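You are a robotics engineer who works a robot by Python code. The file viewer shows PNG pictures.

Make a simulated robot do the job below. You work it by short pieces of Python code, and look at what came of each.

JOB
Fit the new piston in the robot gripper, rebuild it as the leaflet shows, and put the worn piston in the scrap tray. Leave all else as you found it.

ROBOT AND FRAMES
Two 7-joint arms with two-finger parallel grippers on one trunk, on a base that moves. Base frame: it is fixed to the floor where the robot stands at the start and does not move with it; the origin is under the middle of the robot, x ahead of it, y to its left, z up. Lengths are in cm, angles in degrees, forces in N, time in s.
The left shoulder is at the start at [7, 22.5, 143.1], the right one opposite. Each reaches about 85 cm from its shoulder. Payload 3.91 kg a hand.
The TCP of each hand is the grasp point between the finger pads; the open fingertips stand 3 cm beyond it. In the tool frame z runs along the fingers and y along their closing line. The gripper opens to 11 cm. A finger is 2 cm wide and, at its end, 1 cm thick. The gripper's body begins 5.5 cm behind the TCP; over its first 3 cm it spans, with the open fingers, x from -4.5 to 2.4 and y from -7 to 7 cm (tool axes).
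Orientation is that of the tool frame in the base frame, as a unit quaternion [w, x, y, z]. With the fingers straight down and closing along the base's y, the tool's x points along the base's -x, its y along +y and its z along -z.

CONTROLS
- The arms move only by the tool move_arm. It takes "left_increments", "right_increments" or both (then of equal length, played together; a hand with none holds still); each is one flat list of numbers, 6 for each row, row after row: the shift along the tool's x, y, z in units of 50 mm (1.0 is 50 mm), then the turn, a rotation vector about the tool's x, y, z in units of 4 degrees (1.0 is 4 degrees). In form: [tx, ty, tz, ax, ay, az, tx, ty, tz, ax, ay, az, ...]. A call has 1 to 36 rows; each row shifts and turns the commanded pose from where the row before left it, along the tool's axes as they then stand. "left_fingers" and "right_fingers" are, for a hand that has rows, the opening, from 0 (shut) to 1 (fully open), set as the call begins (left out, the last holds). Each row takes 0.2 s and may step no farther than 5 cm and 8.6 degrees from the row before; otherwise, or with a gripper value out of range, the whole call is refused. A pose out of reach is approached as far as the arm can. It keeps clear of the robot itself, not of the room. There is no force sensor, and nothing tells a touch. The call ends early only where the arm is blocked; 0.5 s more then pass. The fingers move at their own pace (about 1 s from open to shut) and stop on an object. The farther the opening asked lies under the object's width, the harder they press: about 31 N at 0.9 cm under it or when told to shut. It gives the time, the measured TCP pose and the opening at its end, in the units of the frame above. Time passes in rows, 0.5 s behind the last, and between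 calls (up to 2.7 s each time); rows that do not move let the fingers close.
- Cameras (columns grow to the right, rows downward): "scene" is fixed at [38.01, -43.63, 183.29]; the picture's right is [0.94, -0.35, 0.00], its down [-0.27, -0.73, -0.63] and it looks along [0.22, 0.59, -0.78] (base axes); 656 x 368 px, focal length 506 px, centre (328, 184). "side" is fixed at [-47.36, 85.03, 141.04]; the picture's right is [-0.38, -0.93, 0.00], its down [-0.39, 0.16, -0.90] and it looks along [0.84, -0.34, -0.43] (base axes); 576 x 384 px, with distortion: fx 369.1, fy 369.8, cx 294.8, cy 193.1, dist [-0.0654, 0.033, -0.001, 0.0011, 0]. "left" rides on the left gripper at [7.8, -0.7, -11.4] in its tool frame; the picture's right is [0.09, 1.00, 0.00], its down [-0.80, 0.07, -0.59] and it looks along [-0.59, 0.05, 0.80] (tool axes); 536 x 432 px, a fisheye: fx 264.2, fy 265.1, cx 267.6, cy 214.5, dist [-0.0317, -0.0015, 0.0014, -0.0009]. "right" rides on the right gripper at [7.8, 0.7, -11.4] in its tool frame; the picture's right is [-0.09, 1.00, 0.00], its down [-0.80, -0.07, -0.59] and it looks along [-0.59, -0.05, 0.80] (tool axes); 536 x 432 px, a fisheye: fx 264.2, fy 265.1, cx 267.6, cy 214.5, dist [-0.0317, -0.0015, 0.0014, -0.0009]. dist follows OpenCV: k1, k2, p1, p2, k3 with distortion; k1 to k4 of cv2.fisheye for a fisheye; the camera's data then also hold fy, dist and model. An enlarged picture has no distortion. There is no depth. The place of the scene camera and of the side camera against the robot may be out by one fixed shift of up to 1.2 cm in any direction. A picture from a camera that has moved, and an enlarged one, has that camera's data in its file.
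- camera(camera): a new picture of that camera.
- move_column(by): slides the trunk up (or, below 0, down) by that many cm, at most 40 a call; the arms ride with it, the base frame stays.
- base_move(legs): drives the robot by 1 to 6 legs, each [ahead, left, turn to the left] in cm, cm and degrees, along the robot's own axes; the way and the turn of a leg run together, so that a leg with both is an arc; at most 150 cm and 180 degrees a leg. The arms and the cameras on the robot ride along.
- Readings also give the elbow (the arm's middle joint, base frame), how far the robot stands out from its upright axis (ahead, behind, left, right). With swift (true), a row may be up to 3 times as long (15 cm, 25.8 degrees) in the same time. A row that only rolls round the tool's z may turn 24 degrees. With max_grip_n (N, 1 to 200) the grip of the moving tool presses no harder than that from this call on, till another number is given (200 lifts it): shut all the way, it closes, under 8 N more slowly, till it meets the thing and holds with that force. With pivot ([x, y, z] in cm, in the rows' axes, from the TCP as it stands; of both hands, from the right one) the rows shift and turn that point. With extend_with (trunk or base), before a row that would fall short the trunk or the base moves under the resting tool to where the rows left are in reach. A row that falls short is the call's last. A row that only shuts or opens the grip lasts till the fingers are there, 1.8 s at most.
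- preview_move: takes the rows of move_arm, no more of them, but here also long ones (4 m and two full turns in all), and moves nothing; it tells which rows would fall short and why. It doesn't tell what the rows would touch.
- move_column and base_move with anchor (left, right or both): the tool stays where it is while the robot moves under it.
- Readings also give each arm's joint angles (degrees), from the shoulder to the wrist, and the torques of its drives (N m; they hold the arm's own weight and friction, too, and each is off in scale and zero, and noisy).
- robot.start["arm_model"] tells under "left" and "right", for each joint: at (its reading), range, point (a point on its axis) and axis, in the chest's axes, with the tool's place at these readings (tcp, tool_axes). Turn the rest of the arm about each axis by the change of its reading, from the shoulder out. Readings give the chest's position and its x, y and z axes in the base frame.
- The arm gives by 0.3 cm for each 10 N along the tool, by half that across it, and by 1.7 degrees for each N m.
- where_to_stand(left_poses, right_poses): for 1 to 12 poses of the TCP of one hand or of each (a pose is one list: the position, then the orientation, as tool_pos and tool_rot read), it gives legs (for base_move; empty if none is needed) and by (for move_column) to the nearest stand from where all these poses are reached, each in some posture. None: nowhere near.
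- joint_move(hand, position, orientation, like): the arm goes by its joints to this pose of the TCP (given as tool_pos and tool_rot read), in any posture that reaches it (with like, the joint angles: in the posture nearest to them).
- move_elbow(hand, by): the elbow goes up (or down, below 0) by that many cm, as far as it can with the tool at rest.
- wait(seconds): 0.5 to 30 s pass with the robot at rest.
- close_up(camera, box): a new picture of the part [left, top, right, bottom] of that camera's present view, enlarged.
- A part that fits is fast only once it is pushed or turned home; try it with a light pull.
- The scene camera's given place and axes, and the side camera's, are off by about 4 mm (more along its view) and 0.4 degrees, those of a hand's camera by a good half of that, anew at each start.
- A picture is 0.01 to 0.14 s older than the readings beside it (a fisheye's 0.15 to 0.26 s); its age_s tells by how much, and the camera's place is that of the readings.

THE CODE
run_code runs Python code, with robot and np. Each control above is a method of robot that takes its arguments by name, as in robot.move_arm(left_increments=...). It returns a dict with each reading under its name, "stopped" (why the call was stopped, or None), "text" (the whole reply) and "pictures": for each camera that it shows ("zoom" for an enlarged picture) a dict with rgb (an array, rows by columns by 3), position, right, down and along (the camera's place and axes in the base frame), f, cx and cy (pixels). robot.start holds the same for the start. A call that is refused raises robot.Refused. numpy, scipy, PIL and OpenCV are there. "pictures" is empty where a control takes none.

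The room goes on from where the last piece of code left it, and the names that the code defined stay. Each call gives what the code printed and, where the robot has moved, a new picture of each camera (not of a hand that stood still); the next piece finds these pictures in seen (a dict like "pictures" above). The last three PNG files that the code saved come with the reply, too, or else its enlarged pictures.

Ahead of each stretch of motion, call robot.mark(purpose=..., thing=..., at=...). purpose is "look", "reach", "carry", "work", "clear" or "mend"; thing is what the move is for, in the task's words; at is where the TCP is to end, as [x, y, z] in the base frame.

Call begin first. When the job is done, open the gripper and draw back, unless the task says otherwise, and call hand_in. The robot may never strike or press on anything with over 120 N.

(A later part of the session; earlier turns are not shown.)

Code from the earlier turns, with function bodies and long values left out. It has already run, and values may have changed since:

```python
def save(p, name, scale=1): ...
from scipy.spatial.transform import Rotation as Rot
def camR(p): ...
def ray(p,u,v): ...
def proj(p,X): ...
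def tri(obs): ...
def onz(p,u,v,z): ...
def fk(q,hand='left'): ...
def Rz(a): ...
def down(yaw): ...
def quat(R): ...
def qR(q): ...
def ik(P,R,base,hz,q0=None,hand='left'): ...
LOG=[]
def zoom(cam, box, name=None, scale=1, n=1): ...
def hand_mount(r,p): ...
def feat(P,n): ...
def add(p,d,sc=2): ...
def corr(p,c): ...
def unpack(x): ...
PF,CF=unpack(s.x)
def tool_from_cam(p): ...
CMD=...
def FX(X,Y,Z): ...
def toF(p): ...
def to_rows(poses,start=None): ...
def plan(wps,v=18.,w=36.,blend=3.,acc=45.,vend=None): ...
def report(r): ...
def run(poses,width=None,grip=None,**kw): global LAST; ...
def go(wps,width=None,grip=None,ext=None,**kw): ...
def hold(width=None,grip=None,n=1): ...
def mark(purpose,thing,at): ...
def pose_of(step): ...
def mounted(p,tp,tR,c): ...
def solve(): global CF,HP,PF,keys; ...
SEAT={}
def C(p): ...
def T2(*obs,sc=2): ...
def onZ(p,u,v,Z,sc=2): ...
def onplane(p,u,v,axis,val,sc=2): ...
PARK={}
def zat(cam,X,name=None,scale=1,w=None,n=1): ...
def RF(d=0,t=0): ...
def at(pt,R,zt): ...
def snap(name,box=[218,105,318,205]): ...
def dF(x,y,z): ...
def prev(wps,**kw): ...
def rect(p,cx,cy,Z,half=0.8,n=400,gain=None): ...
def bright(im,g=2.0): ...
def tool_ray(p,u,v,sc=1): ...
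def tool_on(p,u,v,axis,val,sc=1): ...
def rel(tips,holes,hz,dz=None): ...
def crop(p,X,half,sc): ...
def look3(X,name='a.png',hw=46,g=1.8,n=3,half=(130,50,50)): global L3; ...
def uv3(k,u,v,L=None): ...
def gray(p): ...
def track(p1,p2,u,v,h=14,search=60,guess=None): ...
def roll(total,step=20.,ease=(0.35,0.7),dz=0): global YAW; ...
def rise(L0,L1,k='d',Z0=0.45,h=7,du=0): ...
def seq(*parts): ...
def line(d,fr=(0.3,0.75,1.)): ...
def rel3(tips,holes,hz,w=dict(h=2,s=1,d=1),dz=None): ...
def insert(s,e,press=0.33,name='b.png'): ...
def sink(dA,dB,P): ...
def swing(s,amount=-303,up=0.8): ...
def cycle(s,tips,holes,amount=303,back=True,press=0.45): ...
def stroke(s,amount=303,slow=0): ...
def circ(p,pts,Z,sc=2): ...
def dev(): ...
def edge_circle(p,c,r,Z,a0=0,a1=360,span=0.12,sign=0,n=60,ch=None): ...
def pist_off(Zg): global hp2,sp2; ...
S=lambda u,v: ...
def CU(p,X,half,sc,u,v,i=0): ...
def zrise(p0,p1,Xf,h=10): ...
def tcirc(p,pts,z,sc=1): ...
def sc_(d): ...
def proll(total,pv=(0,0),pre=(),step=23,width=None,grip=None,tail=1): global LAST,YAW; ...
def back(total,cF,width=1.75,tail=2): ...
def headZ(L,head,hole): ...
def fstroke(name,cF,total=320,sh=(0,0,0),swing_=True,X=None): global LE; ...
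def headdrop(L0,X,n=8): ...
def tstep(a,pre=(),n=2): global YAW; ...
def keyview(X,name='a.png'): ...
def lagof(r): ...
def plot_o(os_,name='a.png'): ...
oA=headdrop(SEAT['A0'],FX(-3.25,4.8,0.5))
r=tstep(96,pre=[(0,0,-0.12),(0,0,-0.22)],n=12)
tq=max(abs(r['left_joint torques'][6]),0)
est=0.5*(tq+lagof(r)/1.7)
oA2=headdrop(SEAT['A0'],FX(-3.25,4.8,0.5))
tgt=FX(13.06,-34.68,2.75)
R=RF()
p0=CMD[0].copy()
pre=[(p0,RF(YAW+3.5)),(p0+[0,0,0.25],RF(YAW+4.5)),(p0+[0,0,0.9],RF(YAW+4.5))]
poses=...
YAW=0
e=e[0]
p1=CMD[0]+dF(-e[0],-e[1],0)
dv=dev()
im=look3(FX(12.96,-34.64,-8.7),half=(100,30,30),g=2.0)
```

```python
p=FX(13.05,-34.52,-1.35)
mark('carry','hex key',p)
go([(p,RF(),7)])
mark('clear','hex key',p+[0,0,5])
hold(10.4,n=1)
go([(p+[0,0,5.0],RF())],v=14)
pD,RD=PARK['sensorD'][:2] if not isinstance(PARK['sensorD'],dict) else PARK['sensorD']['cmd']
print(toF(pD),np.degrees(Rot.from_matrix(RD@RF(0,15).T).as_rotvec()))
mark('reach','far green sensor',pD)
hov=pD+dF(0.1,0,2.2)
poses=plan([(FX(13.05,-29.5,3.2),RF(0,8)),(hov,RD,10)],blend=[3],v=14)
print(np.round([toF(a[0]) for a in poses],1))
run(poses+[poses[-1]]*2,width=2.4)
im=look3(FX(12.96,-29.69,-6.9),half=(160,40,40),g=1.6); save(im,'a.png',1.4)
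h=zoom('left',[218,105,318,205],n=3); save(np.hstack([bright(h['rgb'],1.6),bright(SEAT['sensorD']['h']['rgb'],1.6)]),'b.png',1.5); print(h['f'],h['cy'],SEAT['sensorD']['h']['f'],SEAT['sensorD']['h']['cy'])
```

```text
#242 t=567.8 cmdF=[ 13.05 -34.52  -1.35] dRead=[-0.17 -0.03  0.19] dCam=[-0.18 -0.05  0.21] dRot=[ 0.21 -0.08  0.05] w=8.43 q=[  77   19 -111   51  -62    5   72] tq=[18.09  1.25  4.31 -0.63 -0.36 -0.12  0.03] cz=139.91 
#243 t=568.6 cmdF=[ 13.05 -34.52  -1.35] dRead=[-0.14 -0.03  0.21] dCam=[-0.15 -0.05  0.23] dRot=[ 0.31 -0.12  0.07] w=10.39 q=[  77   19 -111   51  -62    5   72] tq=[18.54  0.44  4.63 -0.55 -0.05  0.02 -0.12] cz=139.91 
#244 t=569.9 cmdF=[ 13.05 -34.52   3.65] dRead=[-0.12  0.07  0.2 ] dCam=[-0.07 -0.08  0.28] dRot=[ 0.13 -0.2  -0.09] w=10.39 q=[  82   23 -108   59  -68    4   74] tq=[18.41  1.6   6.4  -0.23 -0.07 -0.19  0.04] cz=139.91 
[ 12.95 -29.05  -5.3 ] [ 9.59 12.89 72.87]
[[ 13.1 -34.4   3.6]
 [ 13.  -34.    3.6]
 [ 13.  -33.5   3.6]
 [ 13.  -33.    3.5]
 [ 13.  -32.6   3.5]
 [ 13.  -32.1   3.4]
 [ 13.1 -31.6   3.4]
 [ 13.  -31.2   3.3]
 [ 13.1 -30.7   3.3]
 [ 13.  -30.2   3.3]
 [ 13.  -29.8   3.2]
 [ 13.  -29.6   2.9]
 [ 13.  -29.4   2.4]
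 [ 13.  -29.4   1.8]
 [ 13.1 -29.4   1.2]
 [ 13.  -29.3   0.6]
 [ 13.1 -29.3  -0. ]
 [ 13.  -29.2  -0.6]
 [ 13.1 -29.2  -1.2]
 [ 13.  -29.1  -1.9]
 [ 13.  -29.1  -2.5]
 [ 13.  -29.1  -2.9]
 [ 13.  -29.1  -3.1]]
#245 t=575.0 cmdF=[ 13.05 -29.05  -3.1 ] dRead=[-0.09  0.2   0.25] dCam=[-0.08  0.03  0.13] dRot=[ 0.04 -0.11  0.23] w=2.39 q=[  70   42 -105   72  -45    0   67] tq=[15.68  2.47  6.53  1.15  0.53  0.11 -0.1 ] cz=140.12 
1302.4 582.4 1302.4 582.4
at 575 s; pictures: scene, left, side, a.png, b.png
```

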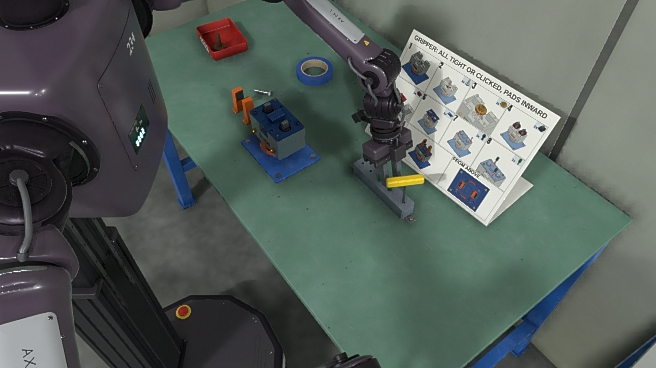

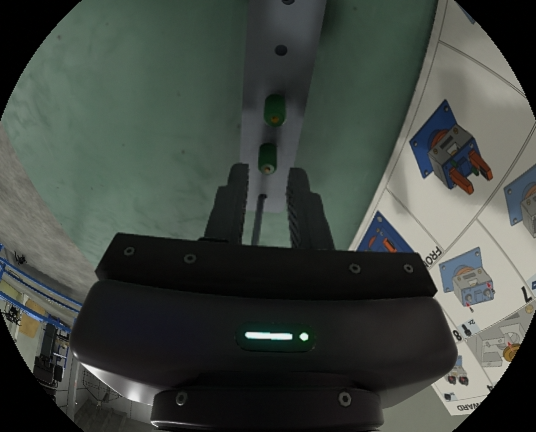

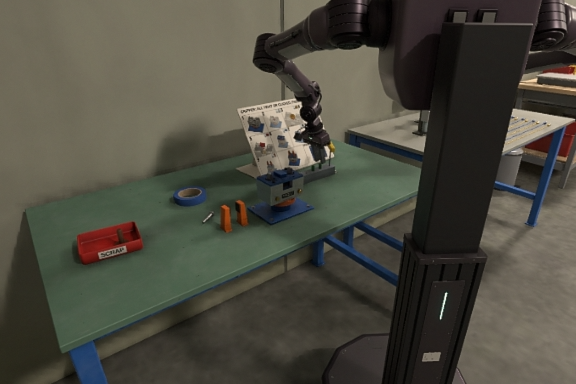

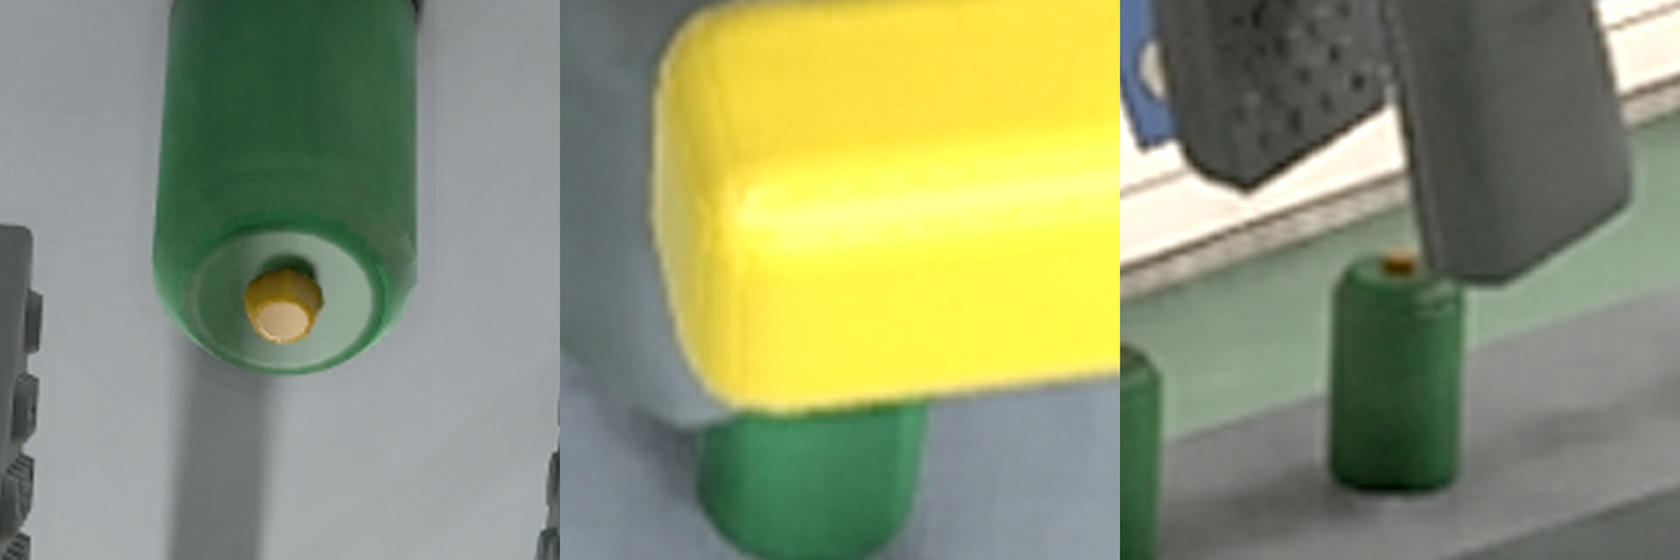

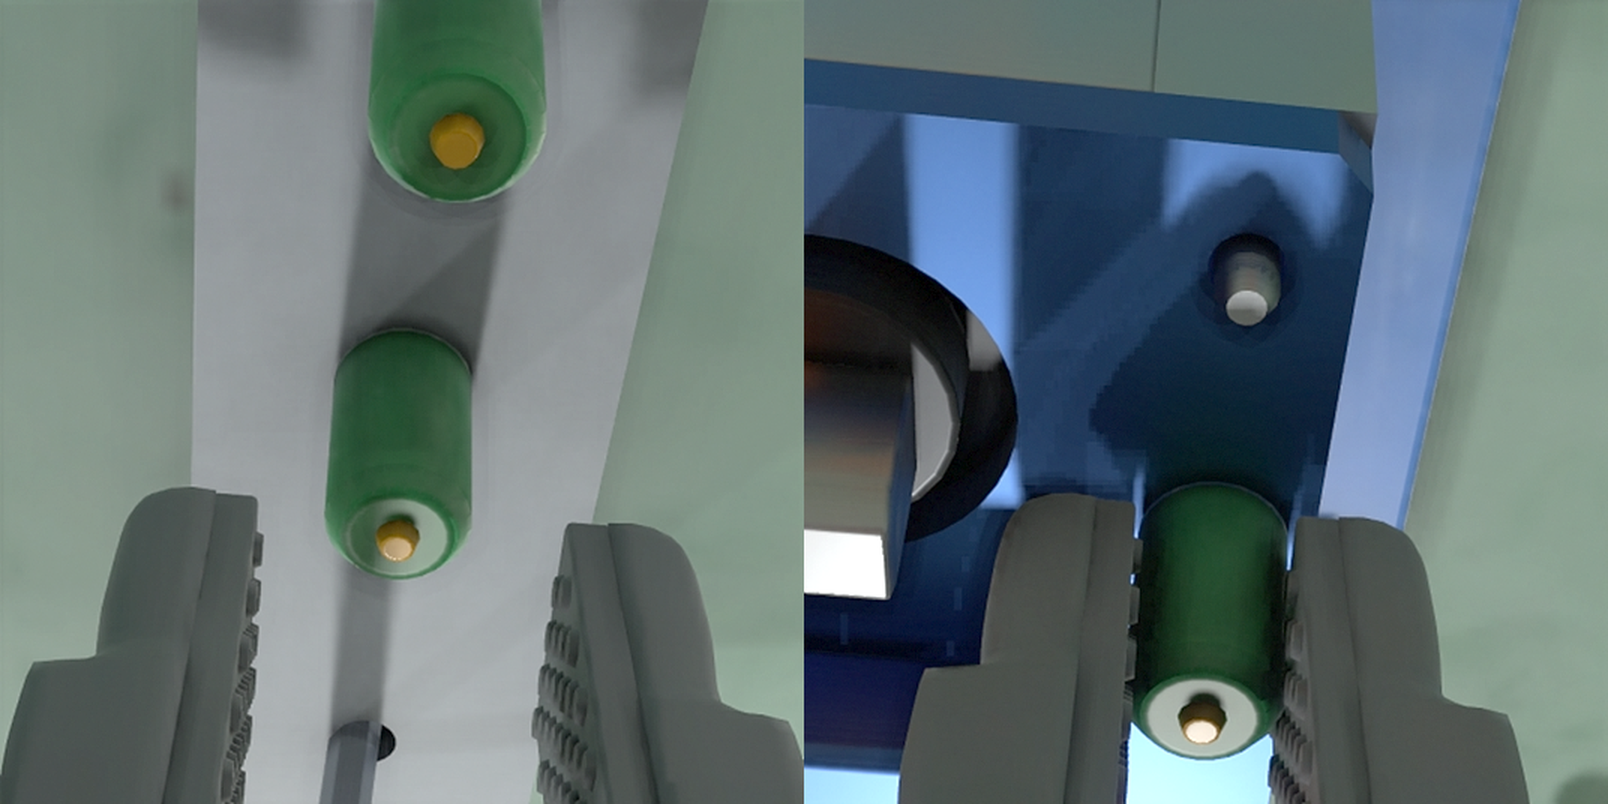

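```python
for t in (0,8,15): print(t,np.round(np.degrees(Rot.from_matrix(RF(0,t)@RF().T).as_rotvec()),1))
print(np.round(Rz(PF['yaw']).T@np.degrees(Rot.from_matrix(RD@RF().T).as_rotvec()),1))
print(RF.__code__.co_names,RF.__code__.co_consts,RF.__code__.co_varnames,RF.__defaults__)
print(LOG[21]['r']['left_joint torques'],LOG[22]['r']['left_joint torques'])
sk=zat('scene',FX(13,-34.6,-3),n=3); dk=zat('side',FX(13,-33,-3),n=3)
save(bright(sk['rgb'],1.3),'a.png',2); save(bright(dk['rgb'],1.5),'b.png',2)
```

```text
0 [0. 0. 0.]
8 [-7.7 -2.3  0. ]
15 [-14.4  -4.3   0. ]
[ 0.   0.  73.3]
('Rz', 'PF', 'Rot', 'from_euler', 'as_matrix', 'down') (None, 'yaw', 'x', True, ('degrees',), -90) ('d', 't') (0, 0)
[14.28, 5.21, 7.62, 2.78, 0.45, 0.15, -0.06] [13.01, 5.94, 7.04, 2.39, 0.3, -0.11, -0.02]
at 575 s; pictures: a.png, b.png
```

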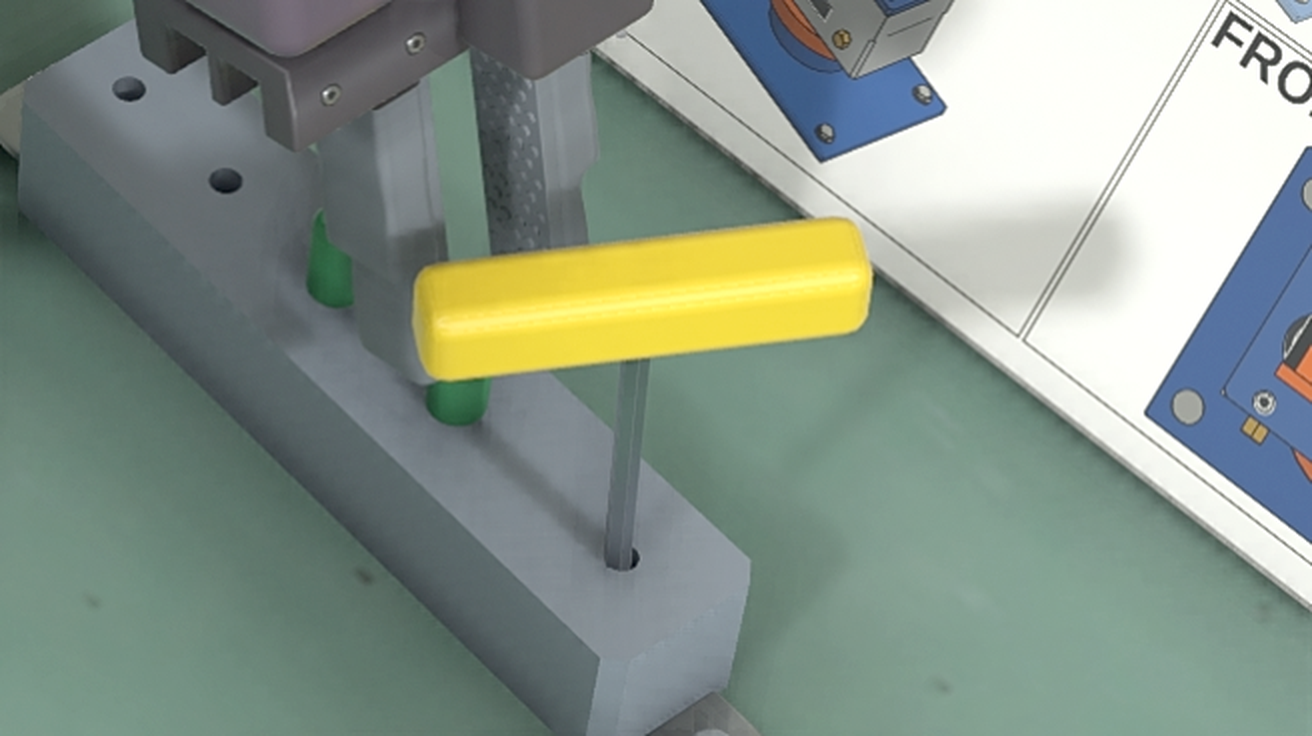

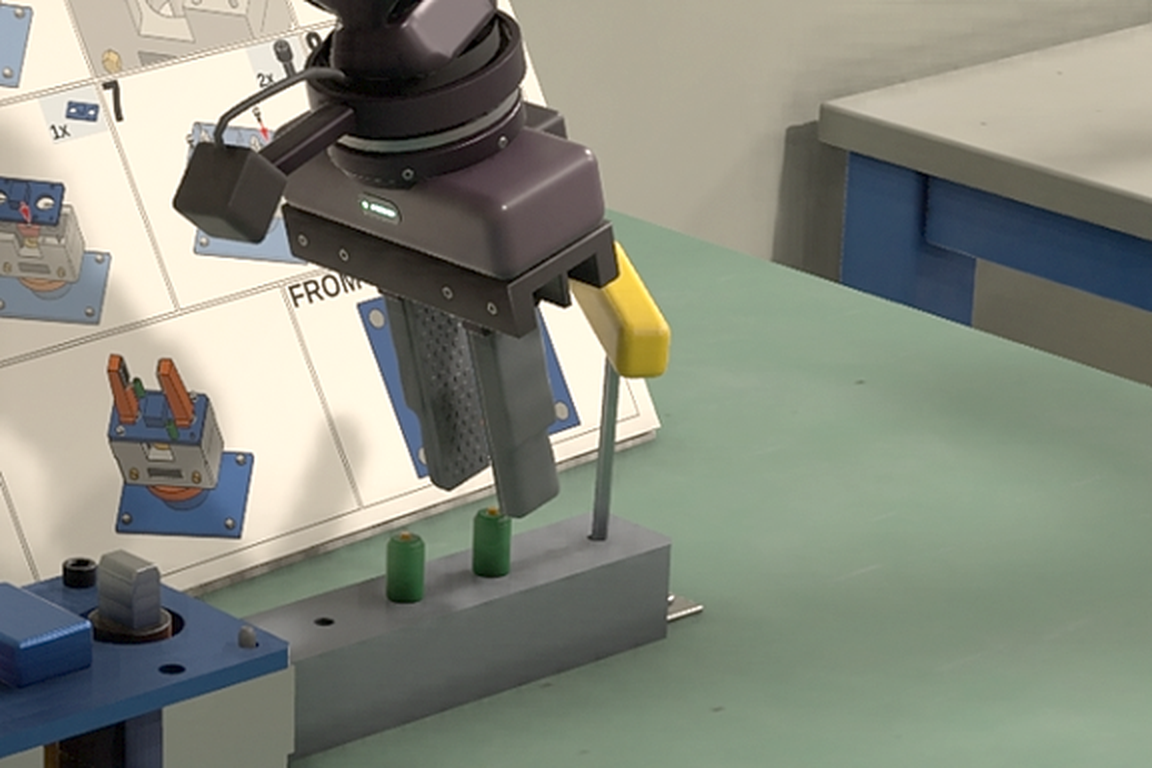

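```python
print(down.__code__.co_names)
RsD=RD.copy(); RD=np.diag([-1.,1.,-1.])
print(np.round(np.degrees(Rot.from_matrix(RsD@RF(0,15).T).as_rotvec()),2), np.round(np.degrees(Rot.from_matrix(PARK['key3'][1]@RF().T).as_rotvec()),2))
a,b=onZ(sk,440,377,-2.0),onZ(sk,860,331,-2.0); print(a,b,'angle',np.degrees(np.arctan2(*(b-a)[[1,0]])))
a,b=onZ(sk,425,266,-0.5),onZ(sk,845,217,-0.5); print(a,b,'angle',np.degrees(np.arctan2(*(b-a)[[1,0]])))
# names used by helpers, so that I do not overwrite another one
import types
used=set()
for n_,f_ in list(globals().items()):
    if isinstance(f_,types.FunctionType):
        st=[f_.__code__]
        while st:
            c_=st.pop(); used|=set(c_.co_names); st+=[x for x in c_.co_consts if isinstance(x,types.CodeType)]
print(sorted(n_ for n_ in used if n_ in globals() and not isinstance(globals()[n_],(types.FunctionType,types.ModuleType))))
print('sensor now',tool_on(h,398,533,2,3.8,1.5),'ref',tool_on(SEAT['sensorD']['h'],1203-804,712,2,1.6,1.5))
print(onZ(h,398,533,-6.75,1.5),toF(pD))
```

```text
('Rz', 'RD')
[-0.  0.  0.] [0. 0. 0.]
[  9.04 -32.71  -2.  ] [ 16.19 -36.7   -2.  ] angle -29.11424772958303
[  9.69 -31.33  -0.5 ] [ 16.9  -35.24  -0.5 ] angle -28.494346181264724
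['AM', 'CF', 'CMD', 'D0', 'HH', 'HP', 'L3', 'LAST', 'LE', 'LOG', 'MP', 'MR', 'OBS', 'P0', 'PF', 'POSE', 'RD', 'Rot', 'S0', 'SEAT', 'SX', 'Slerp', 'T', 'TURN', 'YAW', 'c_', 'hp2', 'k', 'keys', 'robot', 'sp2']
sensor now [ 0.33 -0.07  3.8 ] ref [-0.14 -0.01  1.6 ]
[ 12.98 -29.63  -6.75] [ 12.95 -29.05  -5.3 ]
at 575 s; pictures: none, as the robot has not moved
```

```python
p=FX(12.99,-29.08,-5.3); RT=RF(0,15)
mark('reach','far green sensor',p)
go([(p,RT)],v=8)
r=hold(0,n=2); assert 1.05<r['left_grip_width']<1.3
hS=zoom('left',[218,105,318,205],n=3); save(np.hstack([bright(hS['rgb'],1.6),bright(SEAT['sensorD']['h']['rgb'],1.6)]),'b.png',1.5)
tgt=FX(3.42,3.45,5.98)
mark('carry','far green sensor',FX(3.42,3.45,3.5))
poses=plan([(p+[0,0,2.7],RT,8),(p+[0,0,7.5],RT),(FX(8,-13,8.6),RT),(tgt+[0,0,2.5],RT),(tgt,RT,8)],blend=[0,3.5,4,1.3],v=22)
print(np.round([toF(a[0]) for a in poses],1))
run(poses+[poses[-1]]*2)
im=look3(FX(3.3,2.9,0.4),half=(150,40,40),g=2.4); save(im,'a.png',1.4)
```

```text
#246 t=576.6 cmdF=[ 12.99 -29.08  -5.3 ] dRead=[-0.19 -0.03  0.01] dCam=[-0.06 -0.12  0.07] dRot=[-0.04 -0.1   0.06] w=2.39 q=[  68   39 -105   68  -43    0   66] tq=[16.04  2.42  5.93  0.44  0.43  0.05 -0.01] cz=140.12 
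#247 t=577.6 cmdF=[ 12.99 -29.08  -5.3 ] dRead=[-0.04 -0.09  0.2 ] dCam=[-0.1  -0.17  0.12] dRot=[-0.09 -0.11  0.07] w=1.14 q=[  68   40 -105   68  -43    0   66] tq=[15.1   3.85  5.71  0.82  0.24 -0.11  0.03] cz=140.12 
[[ 13.  -29.1  -4.4]
 [ 13.  -29.1  -2.9]
 [ 13.  -29.1  -0.7]
 [ 12.7 -28.    2.4]
 [ 11.5 -24.3   4.1]
 [ 10.3 -20.4   5.6]
 [  9.1 -16.6   7.2]
 [  7.9 -12.6   8.3]
 [  6.7  -8.5   8.6]
 [  5.6  -4.3   8.5]
 [  4.5  -0.5   8.5]
 [  3.8   2.2   8.5]
 [  3.4   3.3   7.9]
 [  3.4   3.4   6.5]
 [  3.4   3.4   6. ]]
#248 t=581.9 cmdF=[3.42 3.45 5.98] dRead=[-0.21  0.    0.16] dCam=[ 0.   -0.06  0.2 ] dRot=[ 0.07 -0.12  0.09] w=1.14 q=[  78  108 -112  116  -48    1   40] tq=[1.17 3.71 6.36 1.87 0.33 0.07 0.04] cz=140.15
at 582 s; pictures: scene, left, side, b.png, a.png
```

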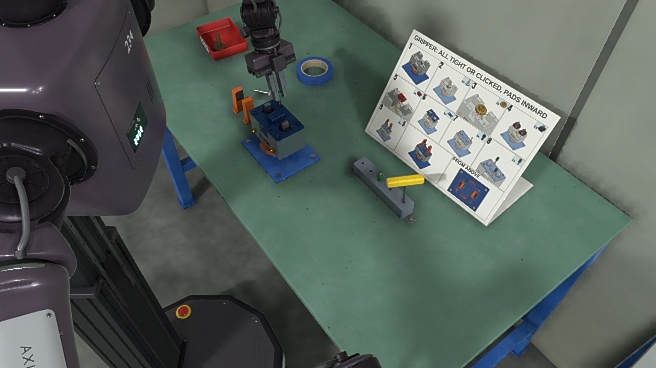

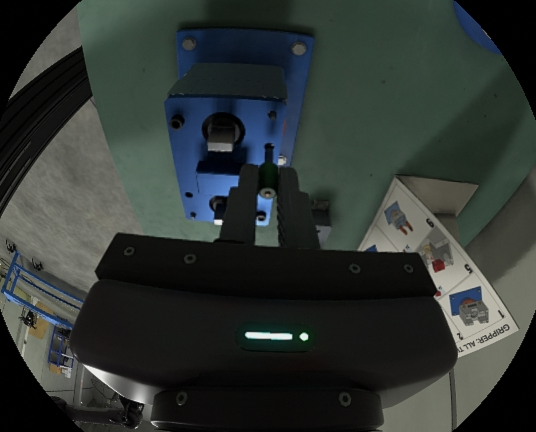

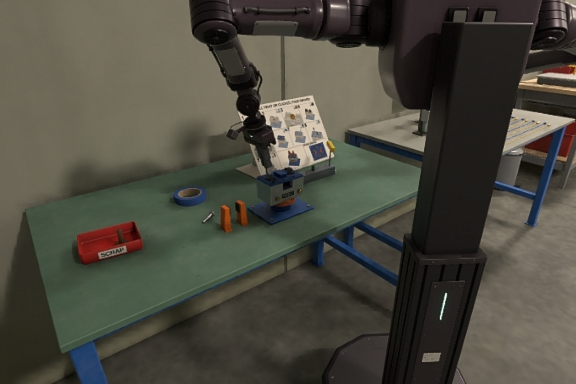

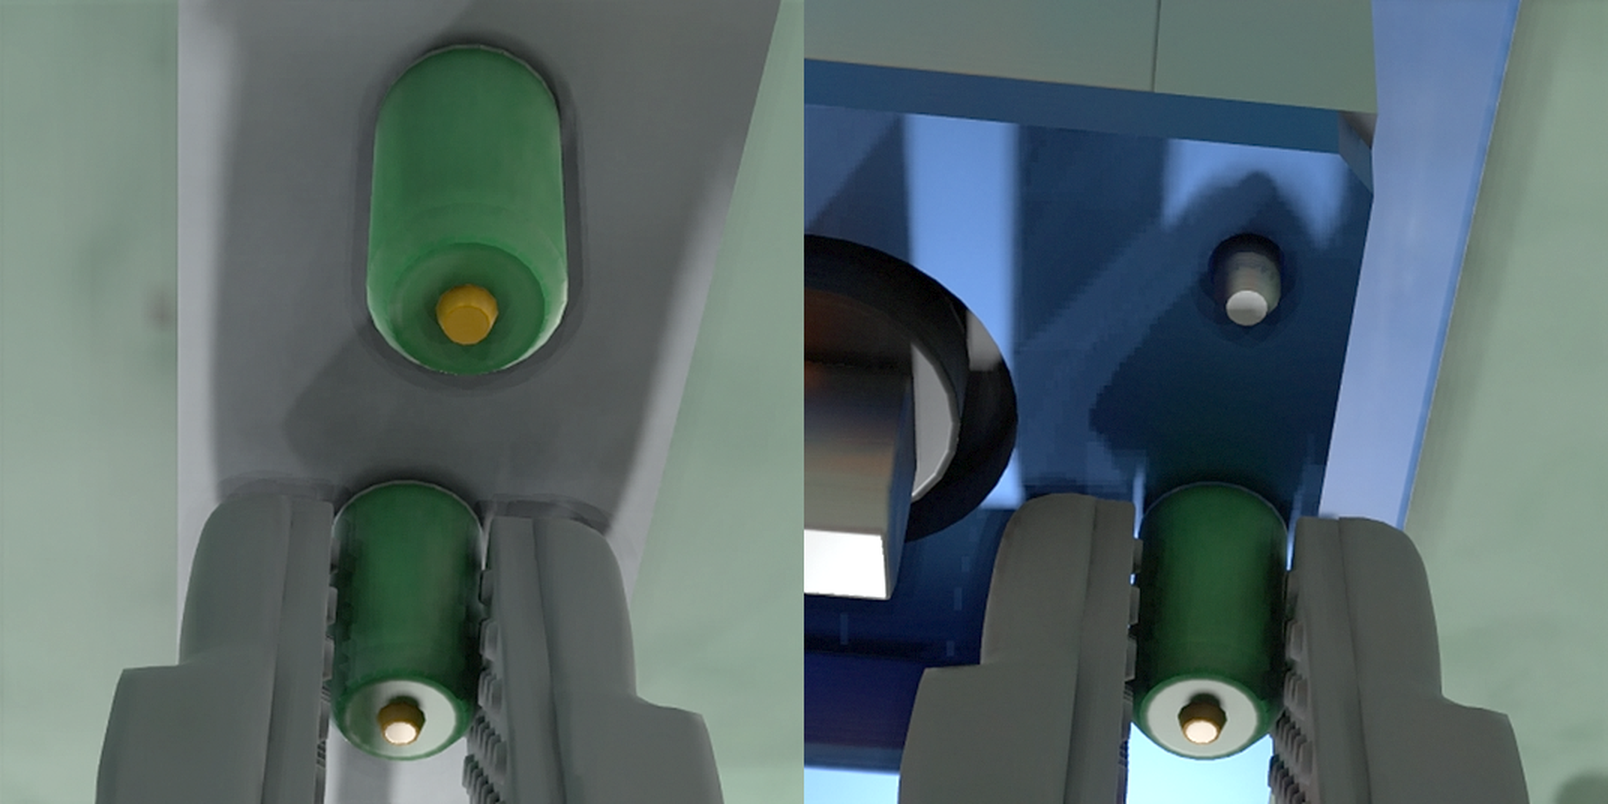

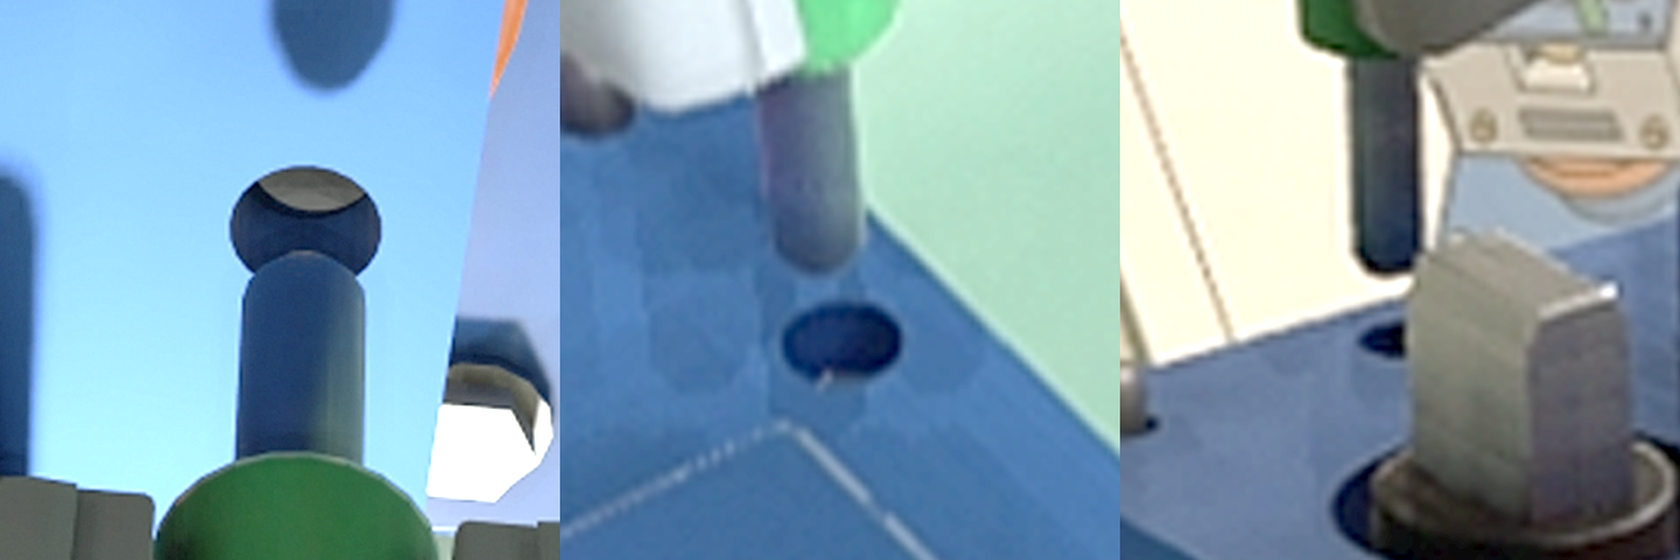

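```python
e=rel3(sc_(dict(h=(305,277),s=(820,255),d=(1388,267))),sc_(dict(h=(306,226),s=(843,341),d=(1404,340))),-0.05); print(e)
e=e[0]; assert np.abs(e[:2]).max()<0.3
p1=CMD[0]+dF(-e[0],-e[1],0)
mark('carry','far green sensor',p1+[0,0,-2.5])
run([(p1+[0,0,-z],CMD[1]) for z in (0.15,0.4,e[2]+0.05,e[2]+0.35,e[2]+0.35,e[2]+0.35)])
im=look3(FX(3.3,2.9,0.4),half=(150,40,40),g=2.4); save(im,'a.png',1.4)
for i in (13,14,15,16,17,18,19,20): L=LOG[i]; print(i+1,toF(L['cmd'][0]),Rz(PF['yaw']).T@(np.array(L['r']['left_tool_pos'])-L['cmd'][0]),L['r']['left_grip_width'])
```

```text
(array([-0.01,  0.15,  0.62]), array([-0.  , -0.01,  0.01,  0.01,  0.01,  0.01, -0.  ,  0.02, -0.03]))
#249 t=583.1 cmdF=[3.43 3.3  5.01] dRead=[-0.23 -0.1   0.12] dCam=[-0.17 -0.11  0.17] dRot=[0.05 0.05 0.11] w=1.14 q=[  77  106 -113  115  -46    0   40] tq=[ 1.62  3.97  5.82  2.13  0.42  0.08 -0.02] cz=140.15 
14 [3.3  3.5  3.52] [-0.06 -0.34  0.13] 1.2
15 [3.3  3.5  4.12] [-0.13 -0.16  0.05] 1.19
16 [ 12.96 -29.09  -2.33] [ 0.05 -0.15  0.1 ] 1.19
17 [ 12.95 -29.05  -5.3 ] [-0.1  -0.07  0.17] 1.19
18 [ 12.95 -29.05  -5.3 ] [-0.14 -0.1   0.06] 2.26
19 [-3.3  -2.3   3.52] [-0.22  0.03  0.03] 2.26
20 [-3.3  -2.3   3.52] [-0.12 -0.01  0.12] 1.16
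21 [-3.3  -2.3   4.22] [-0.23 -0.16 -0.01] 1.16
at 583 s; pictures: scene, left, side, a.png
```

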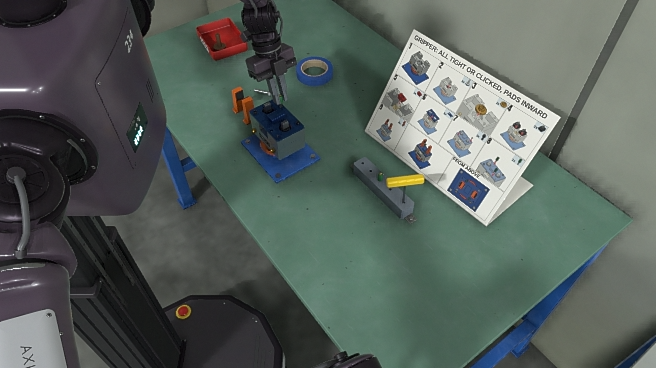

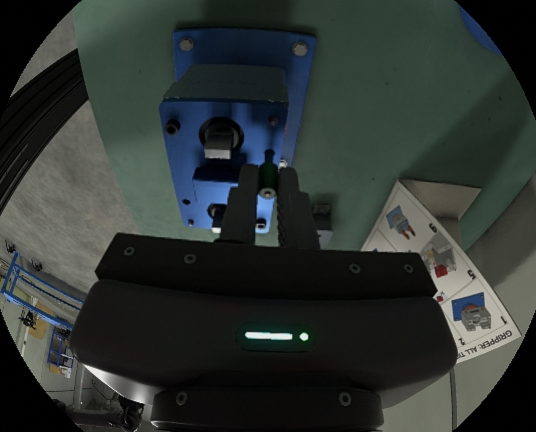

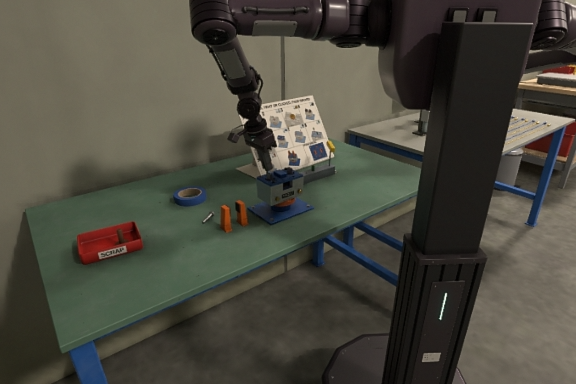

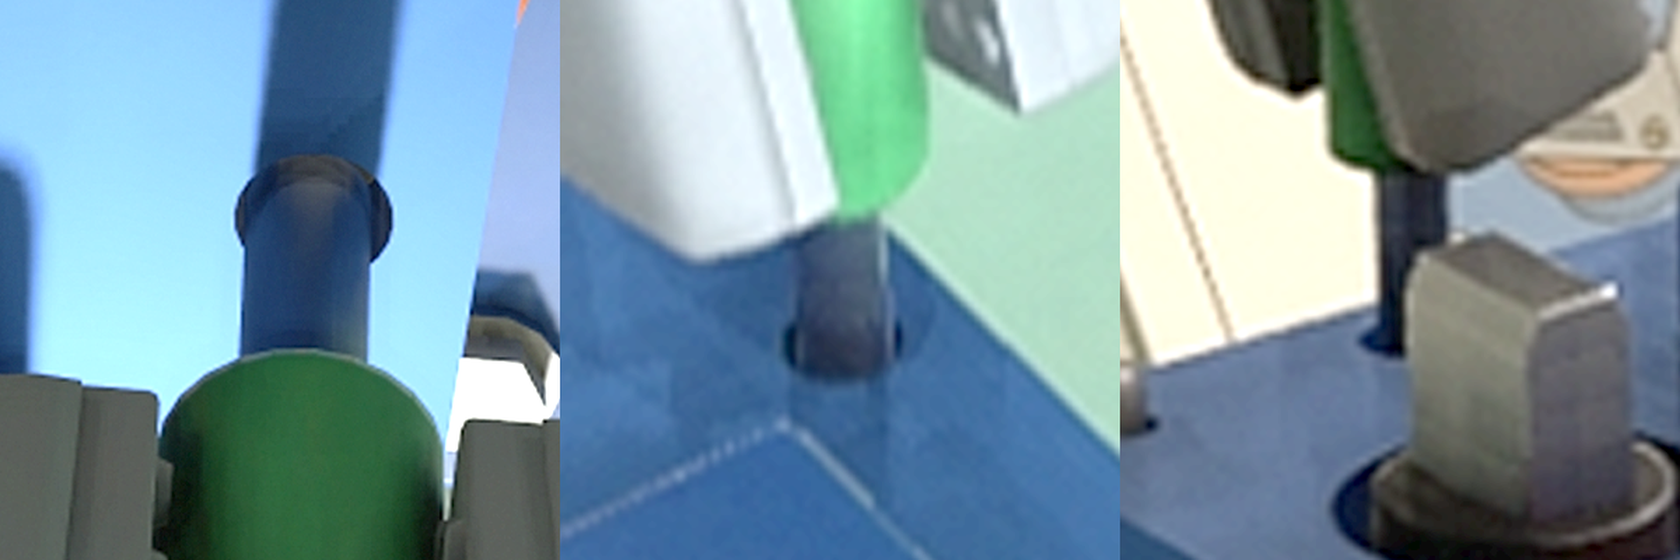

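```python
mark('work','far green sensor',FX(3.46,3.36,3.05))
run([(FX(3.46,3.36,z),RT) for z in (4.8,4.45,4.1,3.8,3.55,3.35,3.2,3.05,3.05,3.05)])
def cmpseat(nm,box=[218,105,318,205],X=FX(0,0,1)):
    S_=SEAT[nm]; hh=zoom('left',box,n=3); ss=zat('scene',FX(0,0,1),n=3); dd=zat('side',FX(0,0,0),n=3)
    save(np.hstack([bright(hh['rgb'],1.8),bright(S_['h']['rgb'],1.8)]),'a.png',1.5)
    save(np.hstack([bright(crop(q,X,60,3.3),1.8) for q in (ss,S_['s'],dd,S_['d'])]),'b.png')
    return dict(h=hh,s=ss,d=dd)
c1=cmpseat('sensorD',X=FX(3.3,2.9,1))
```

```text
#250 t=585.2 cmdF=[3.46 3.36 3.05] dRead=[-0.22 -0.13  0.56] dCam=[-0.22 -0.03  0.53] dRot=[-0.05 -0.07  0.02] w=1.14 q=[  76  104 -115  113  -42    0   40] tq=[ 0.56  3.16  4.23  1.39  0.51 -0.12 -0.06] cz=140.31
at 585 s; pictures: scene, left, side, a.png, b.png
```

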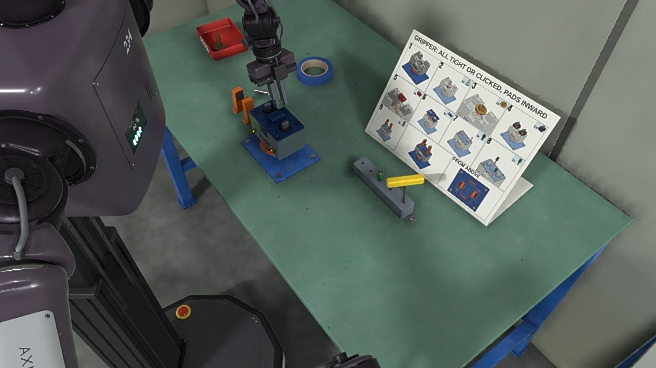

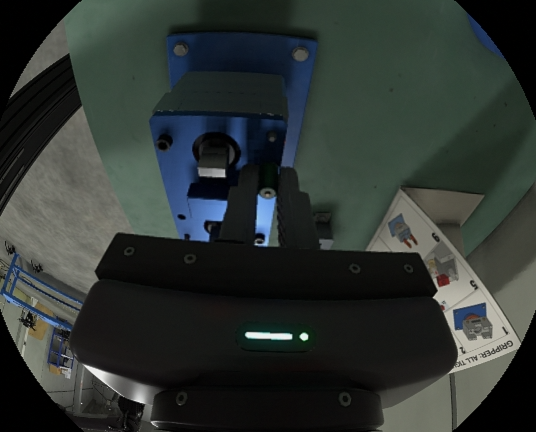

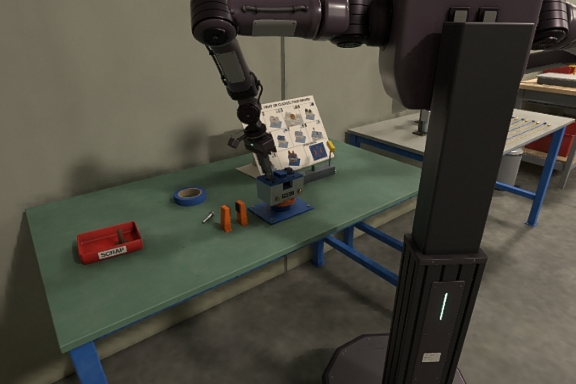

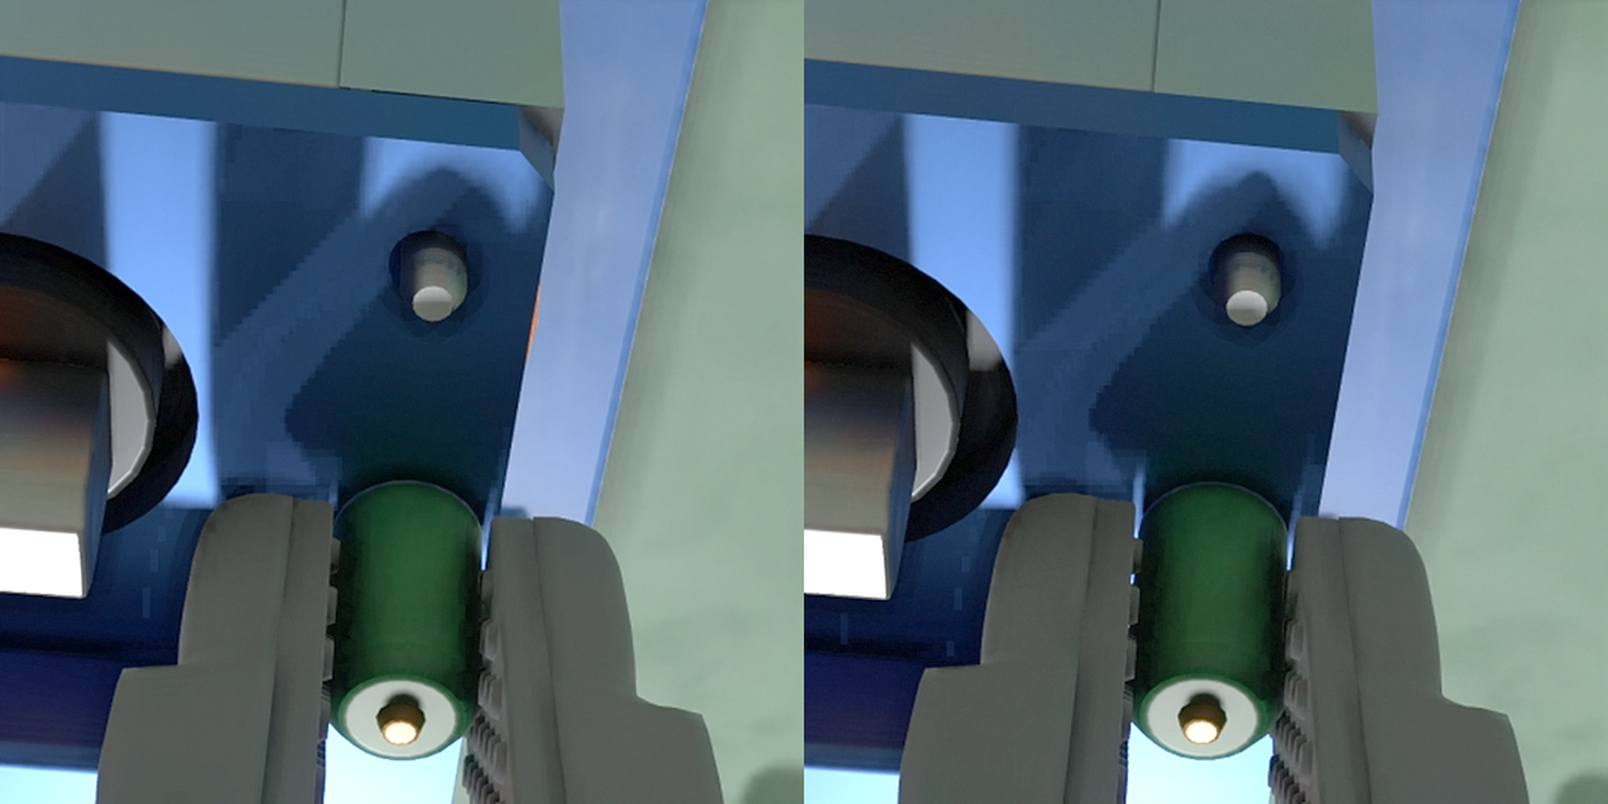

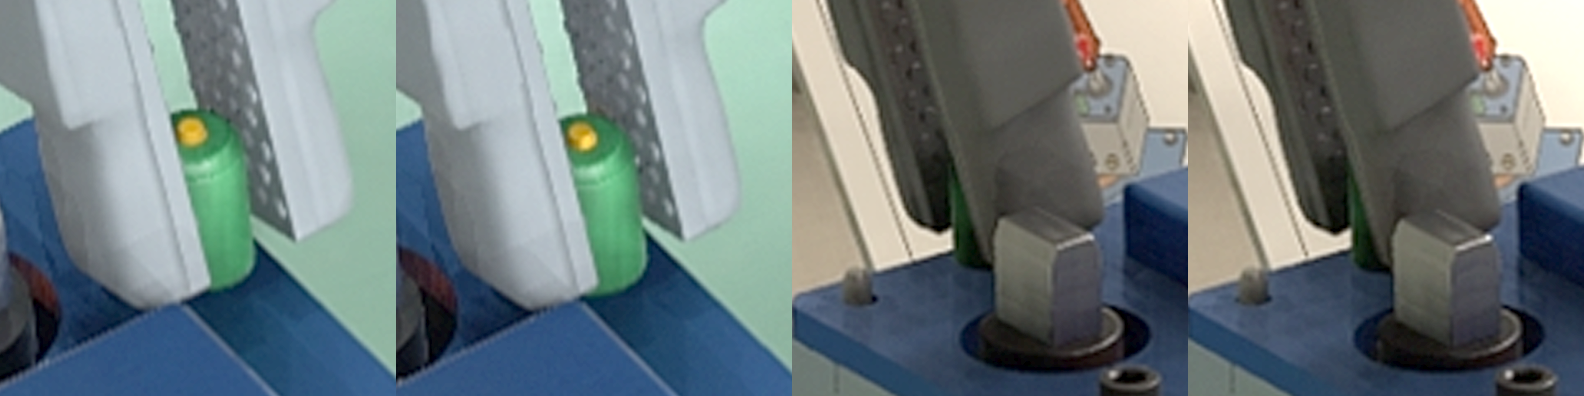

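```python
mark('work','far green sensor',FX(3.46,3.36,3.72))
run([(FX(3.46,3.36,z),RT) for z in (3.3,3.55,3.72,3.72,3.72)])
c2=cmpseat('sensorD',X=FX(3.3,2.9,1))
print('LED rise',zrise(c1['s'],c2['s'],(3.3,2.9,2.1),h=6),'vs old',zrise(SEAT['sensorD']['s'],c2['s'],(3.3,2.9,2.1),h=6))
print('finger rise',zrise(c1['d'],c2['d'],(2.0,2.9,2.8),h=14))
```

```text
#251 t=586.5 cmdF=[3.46 3.36 3.72] dRead=[-0.24 -0.06  0.22] dCam=[-0.01 -0.04  0.13] dRot=[-0.01  0.01  0.11] w=1.14 q=[  76  105 -115  114  -43    0   40] tq=[ 2.    4.09  5.74  1.49  0.37  0.11 -0.01] cz=140.27 
LED rise (array([0.01, 0.  , 0.36]), 0.93) vs old (array([0.09, 0.  , 0.4 ]), 0.96)
finger rise (array([0.  , 0.05, 0.35]), 0.94)
at 587 s; pictures: scene, left, side, a.png, b.png
```

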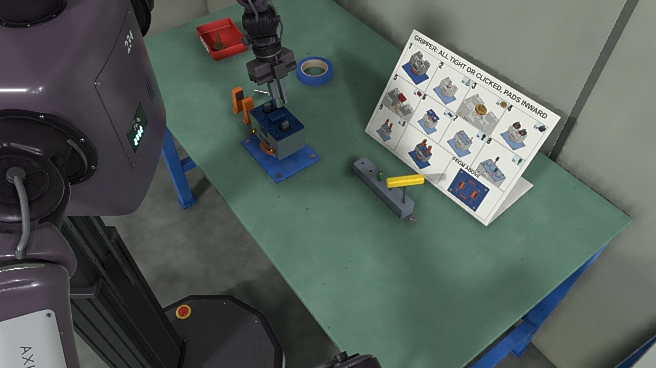

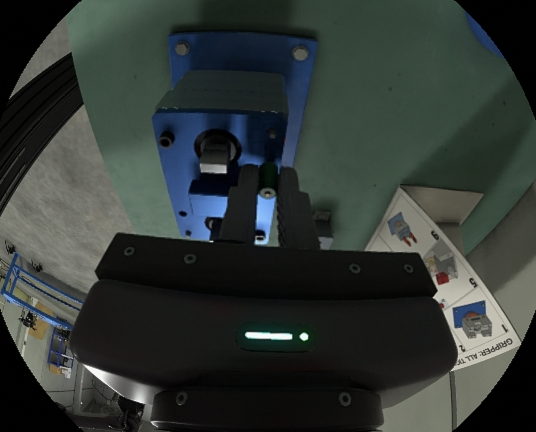

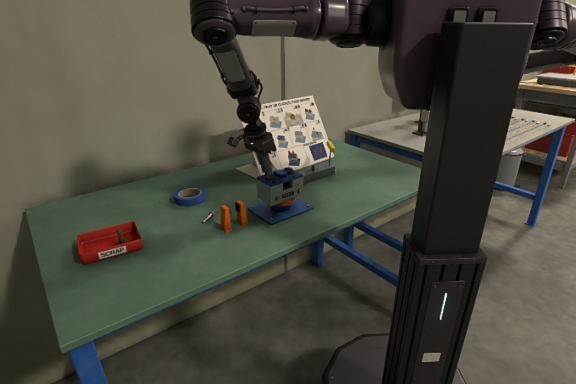

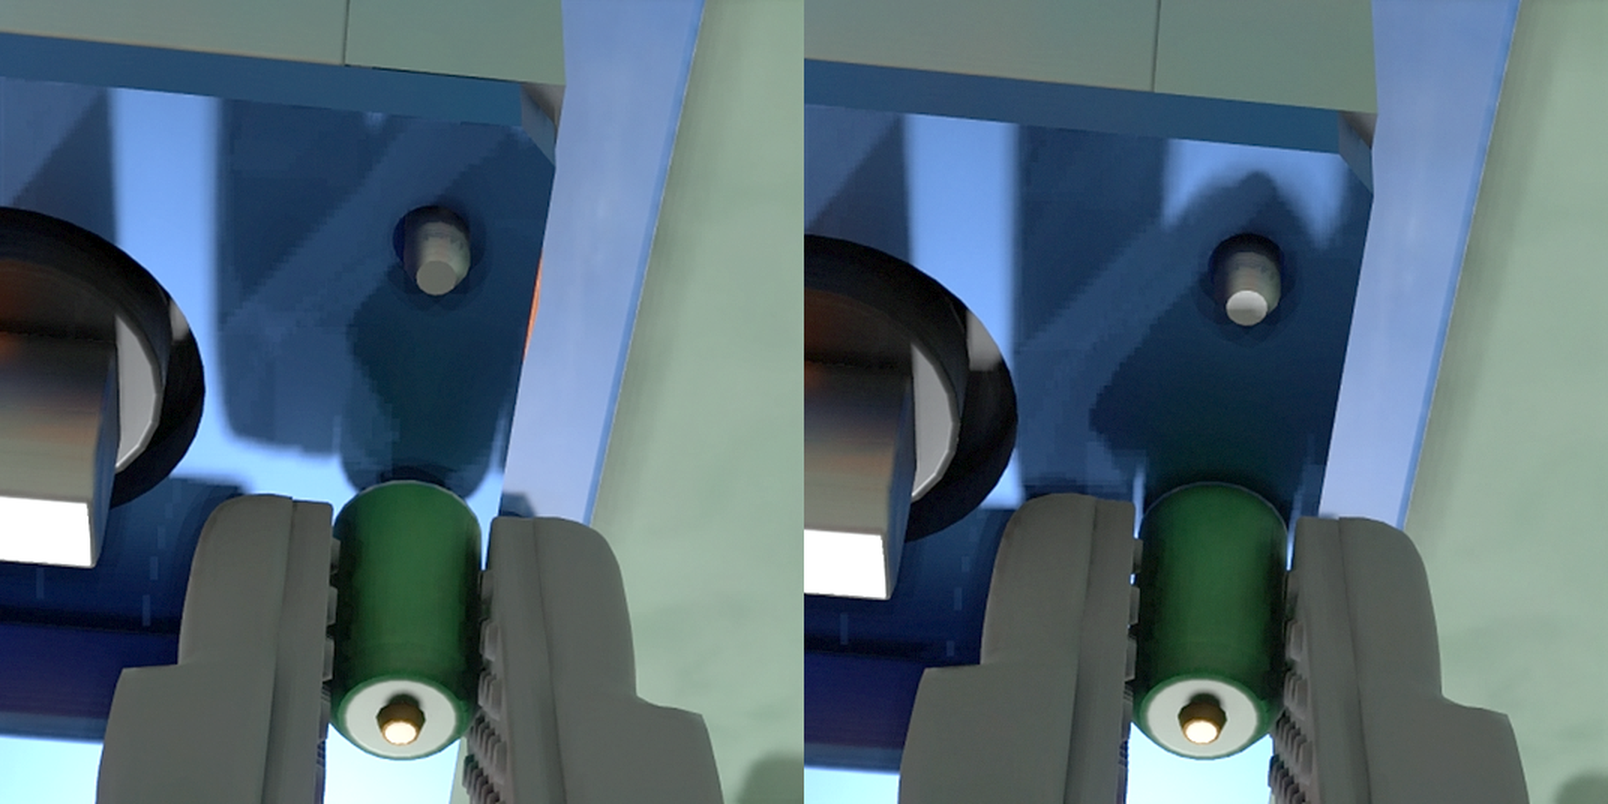

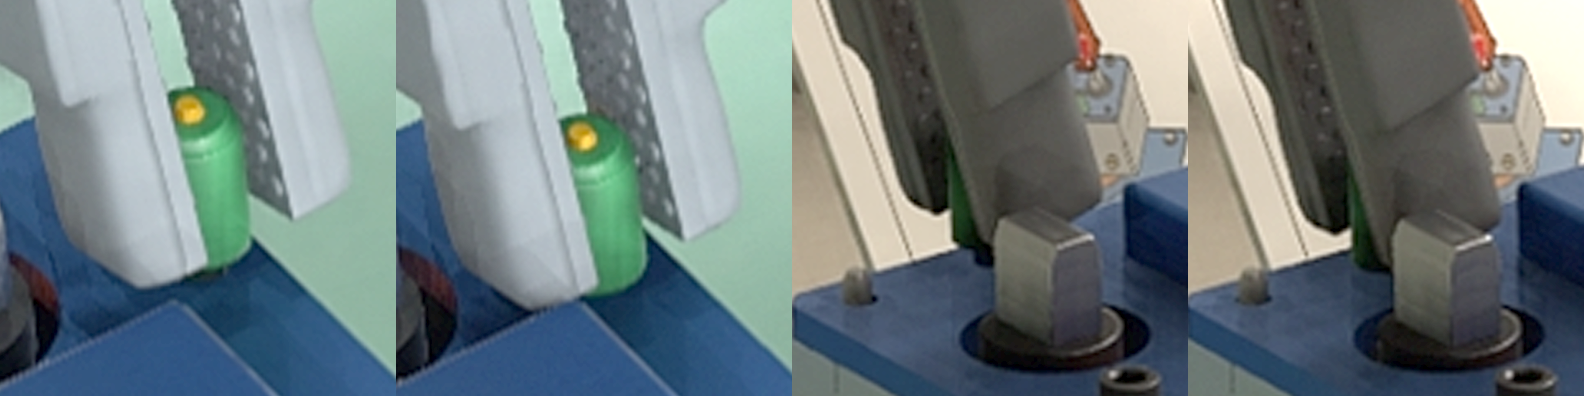

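```python
mark('work','far green sensor',FX(3.39,3.36,2.65))
run([(FX(3.42,3.36,z),RT) for z in (4.2,5.0,5.6,5.7)]+[(FX(3.4,3.36,z),RT) for z in (5.6,5.3,4.9,4.45,4.0,3.6,3.3,3.05,2.85,2.65,2.65,2.65)])
c3=cmpseat('sensorD',X=FX(3.3,2.9,1))
print('LED vs first press',zrise(c1['s'],c3['s'],(3.3,2.9,2.1),h=6),'vs old',zrise(SEAT['sensorD']['s'],c3['s'],(3.3,2.9,2.1),h=6))
print('finger',zrise(c1['d'],c3['d'],(2.0,2.9,2.8),h=14))
```

```text
#252 t=589.8 cmdF=[3.4  3.36 2.65] dRead=[-0.1  -0.06  0.87] dCam=[-0.14 -0.02  0.87] dRot=[-0.08 -0.27  0.2 ] w=1.14 q=[  77  104 -116  113  -42    0   40] tq=[-2.55  1.1   0.54  1.74 -0.49 -0.04 -0.04] cz=140.24 
LED vs first press (array([-0.  ,  0.  , -0.01]), 0.98) vs old (array([0.08, 0.  , 0.04]), 0.89)
finger (array([ 0.  , -0.02, -0.02]), 0.97)
at 590 s; pictures: scene, left, side, a.png, b.png
```

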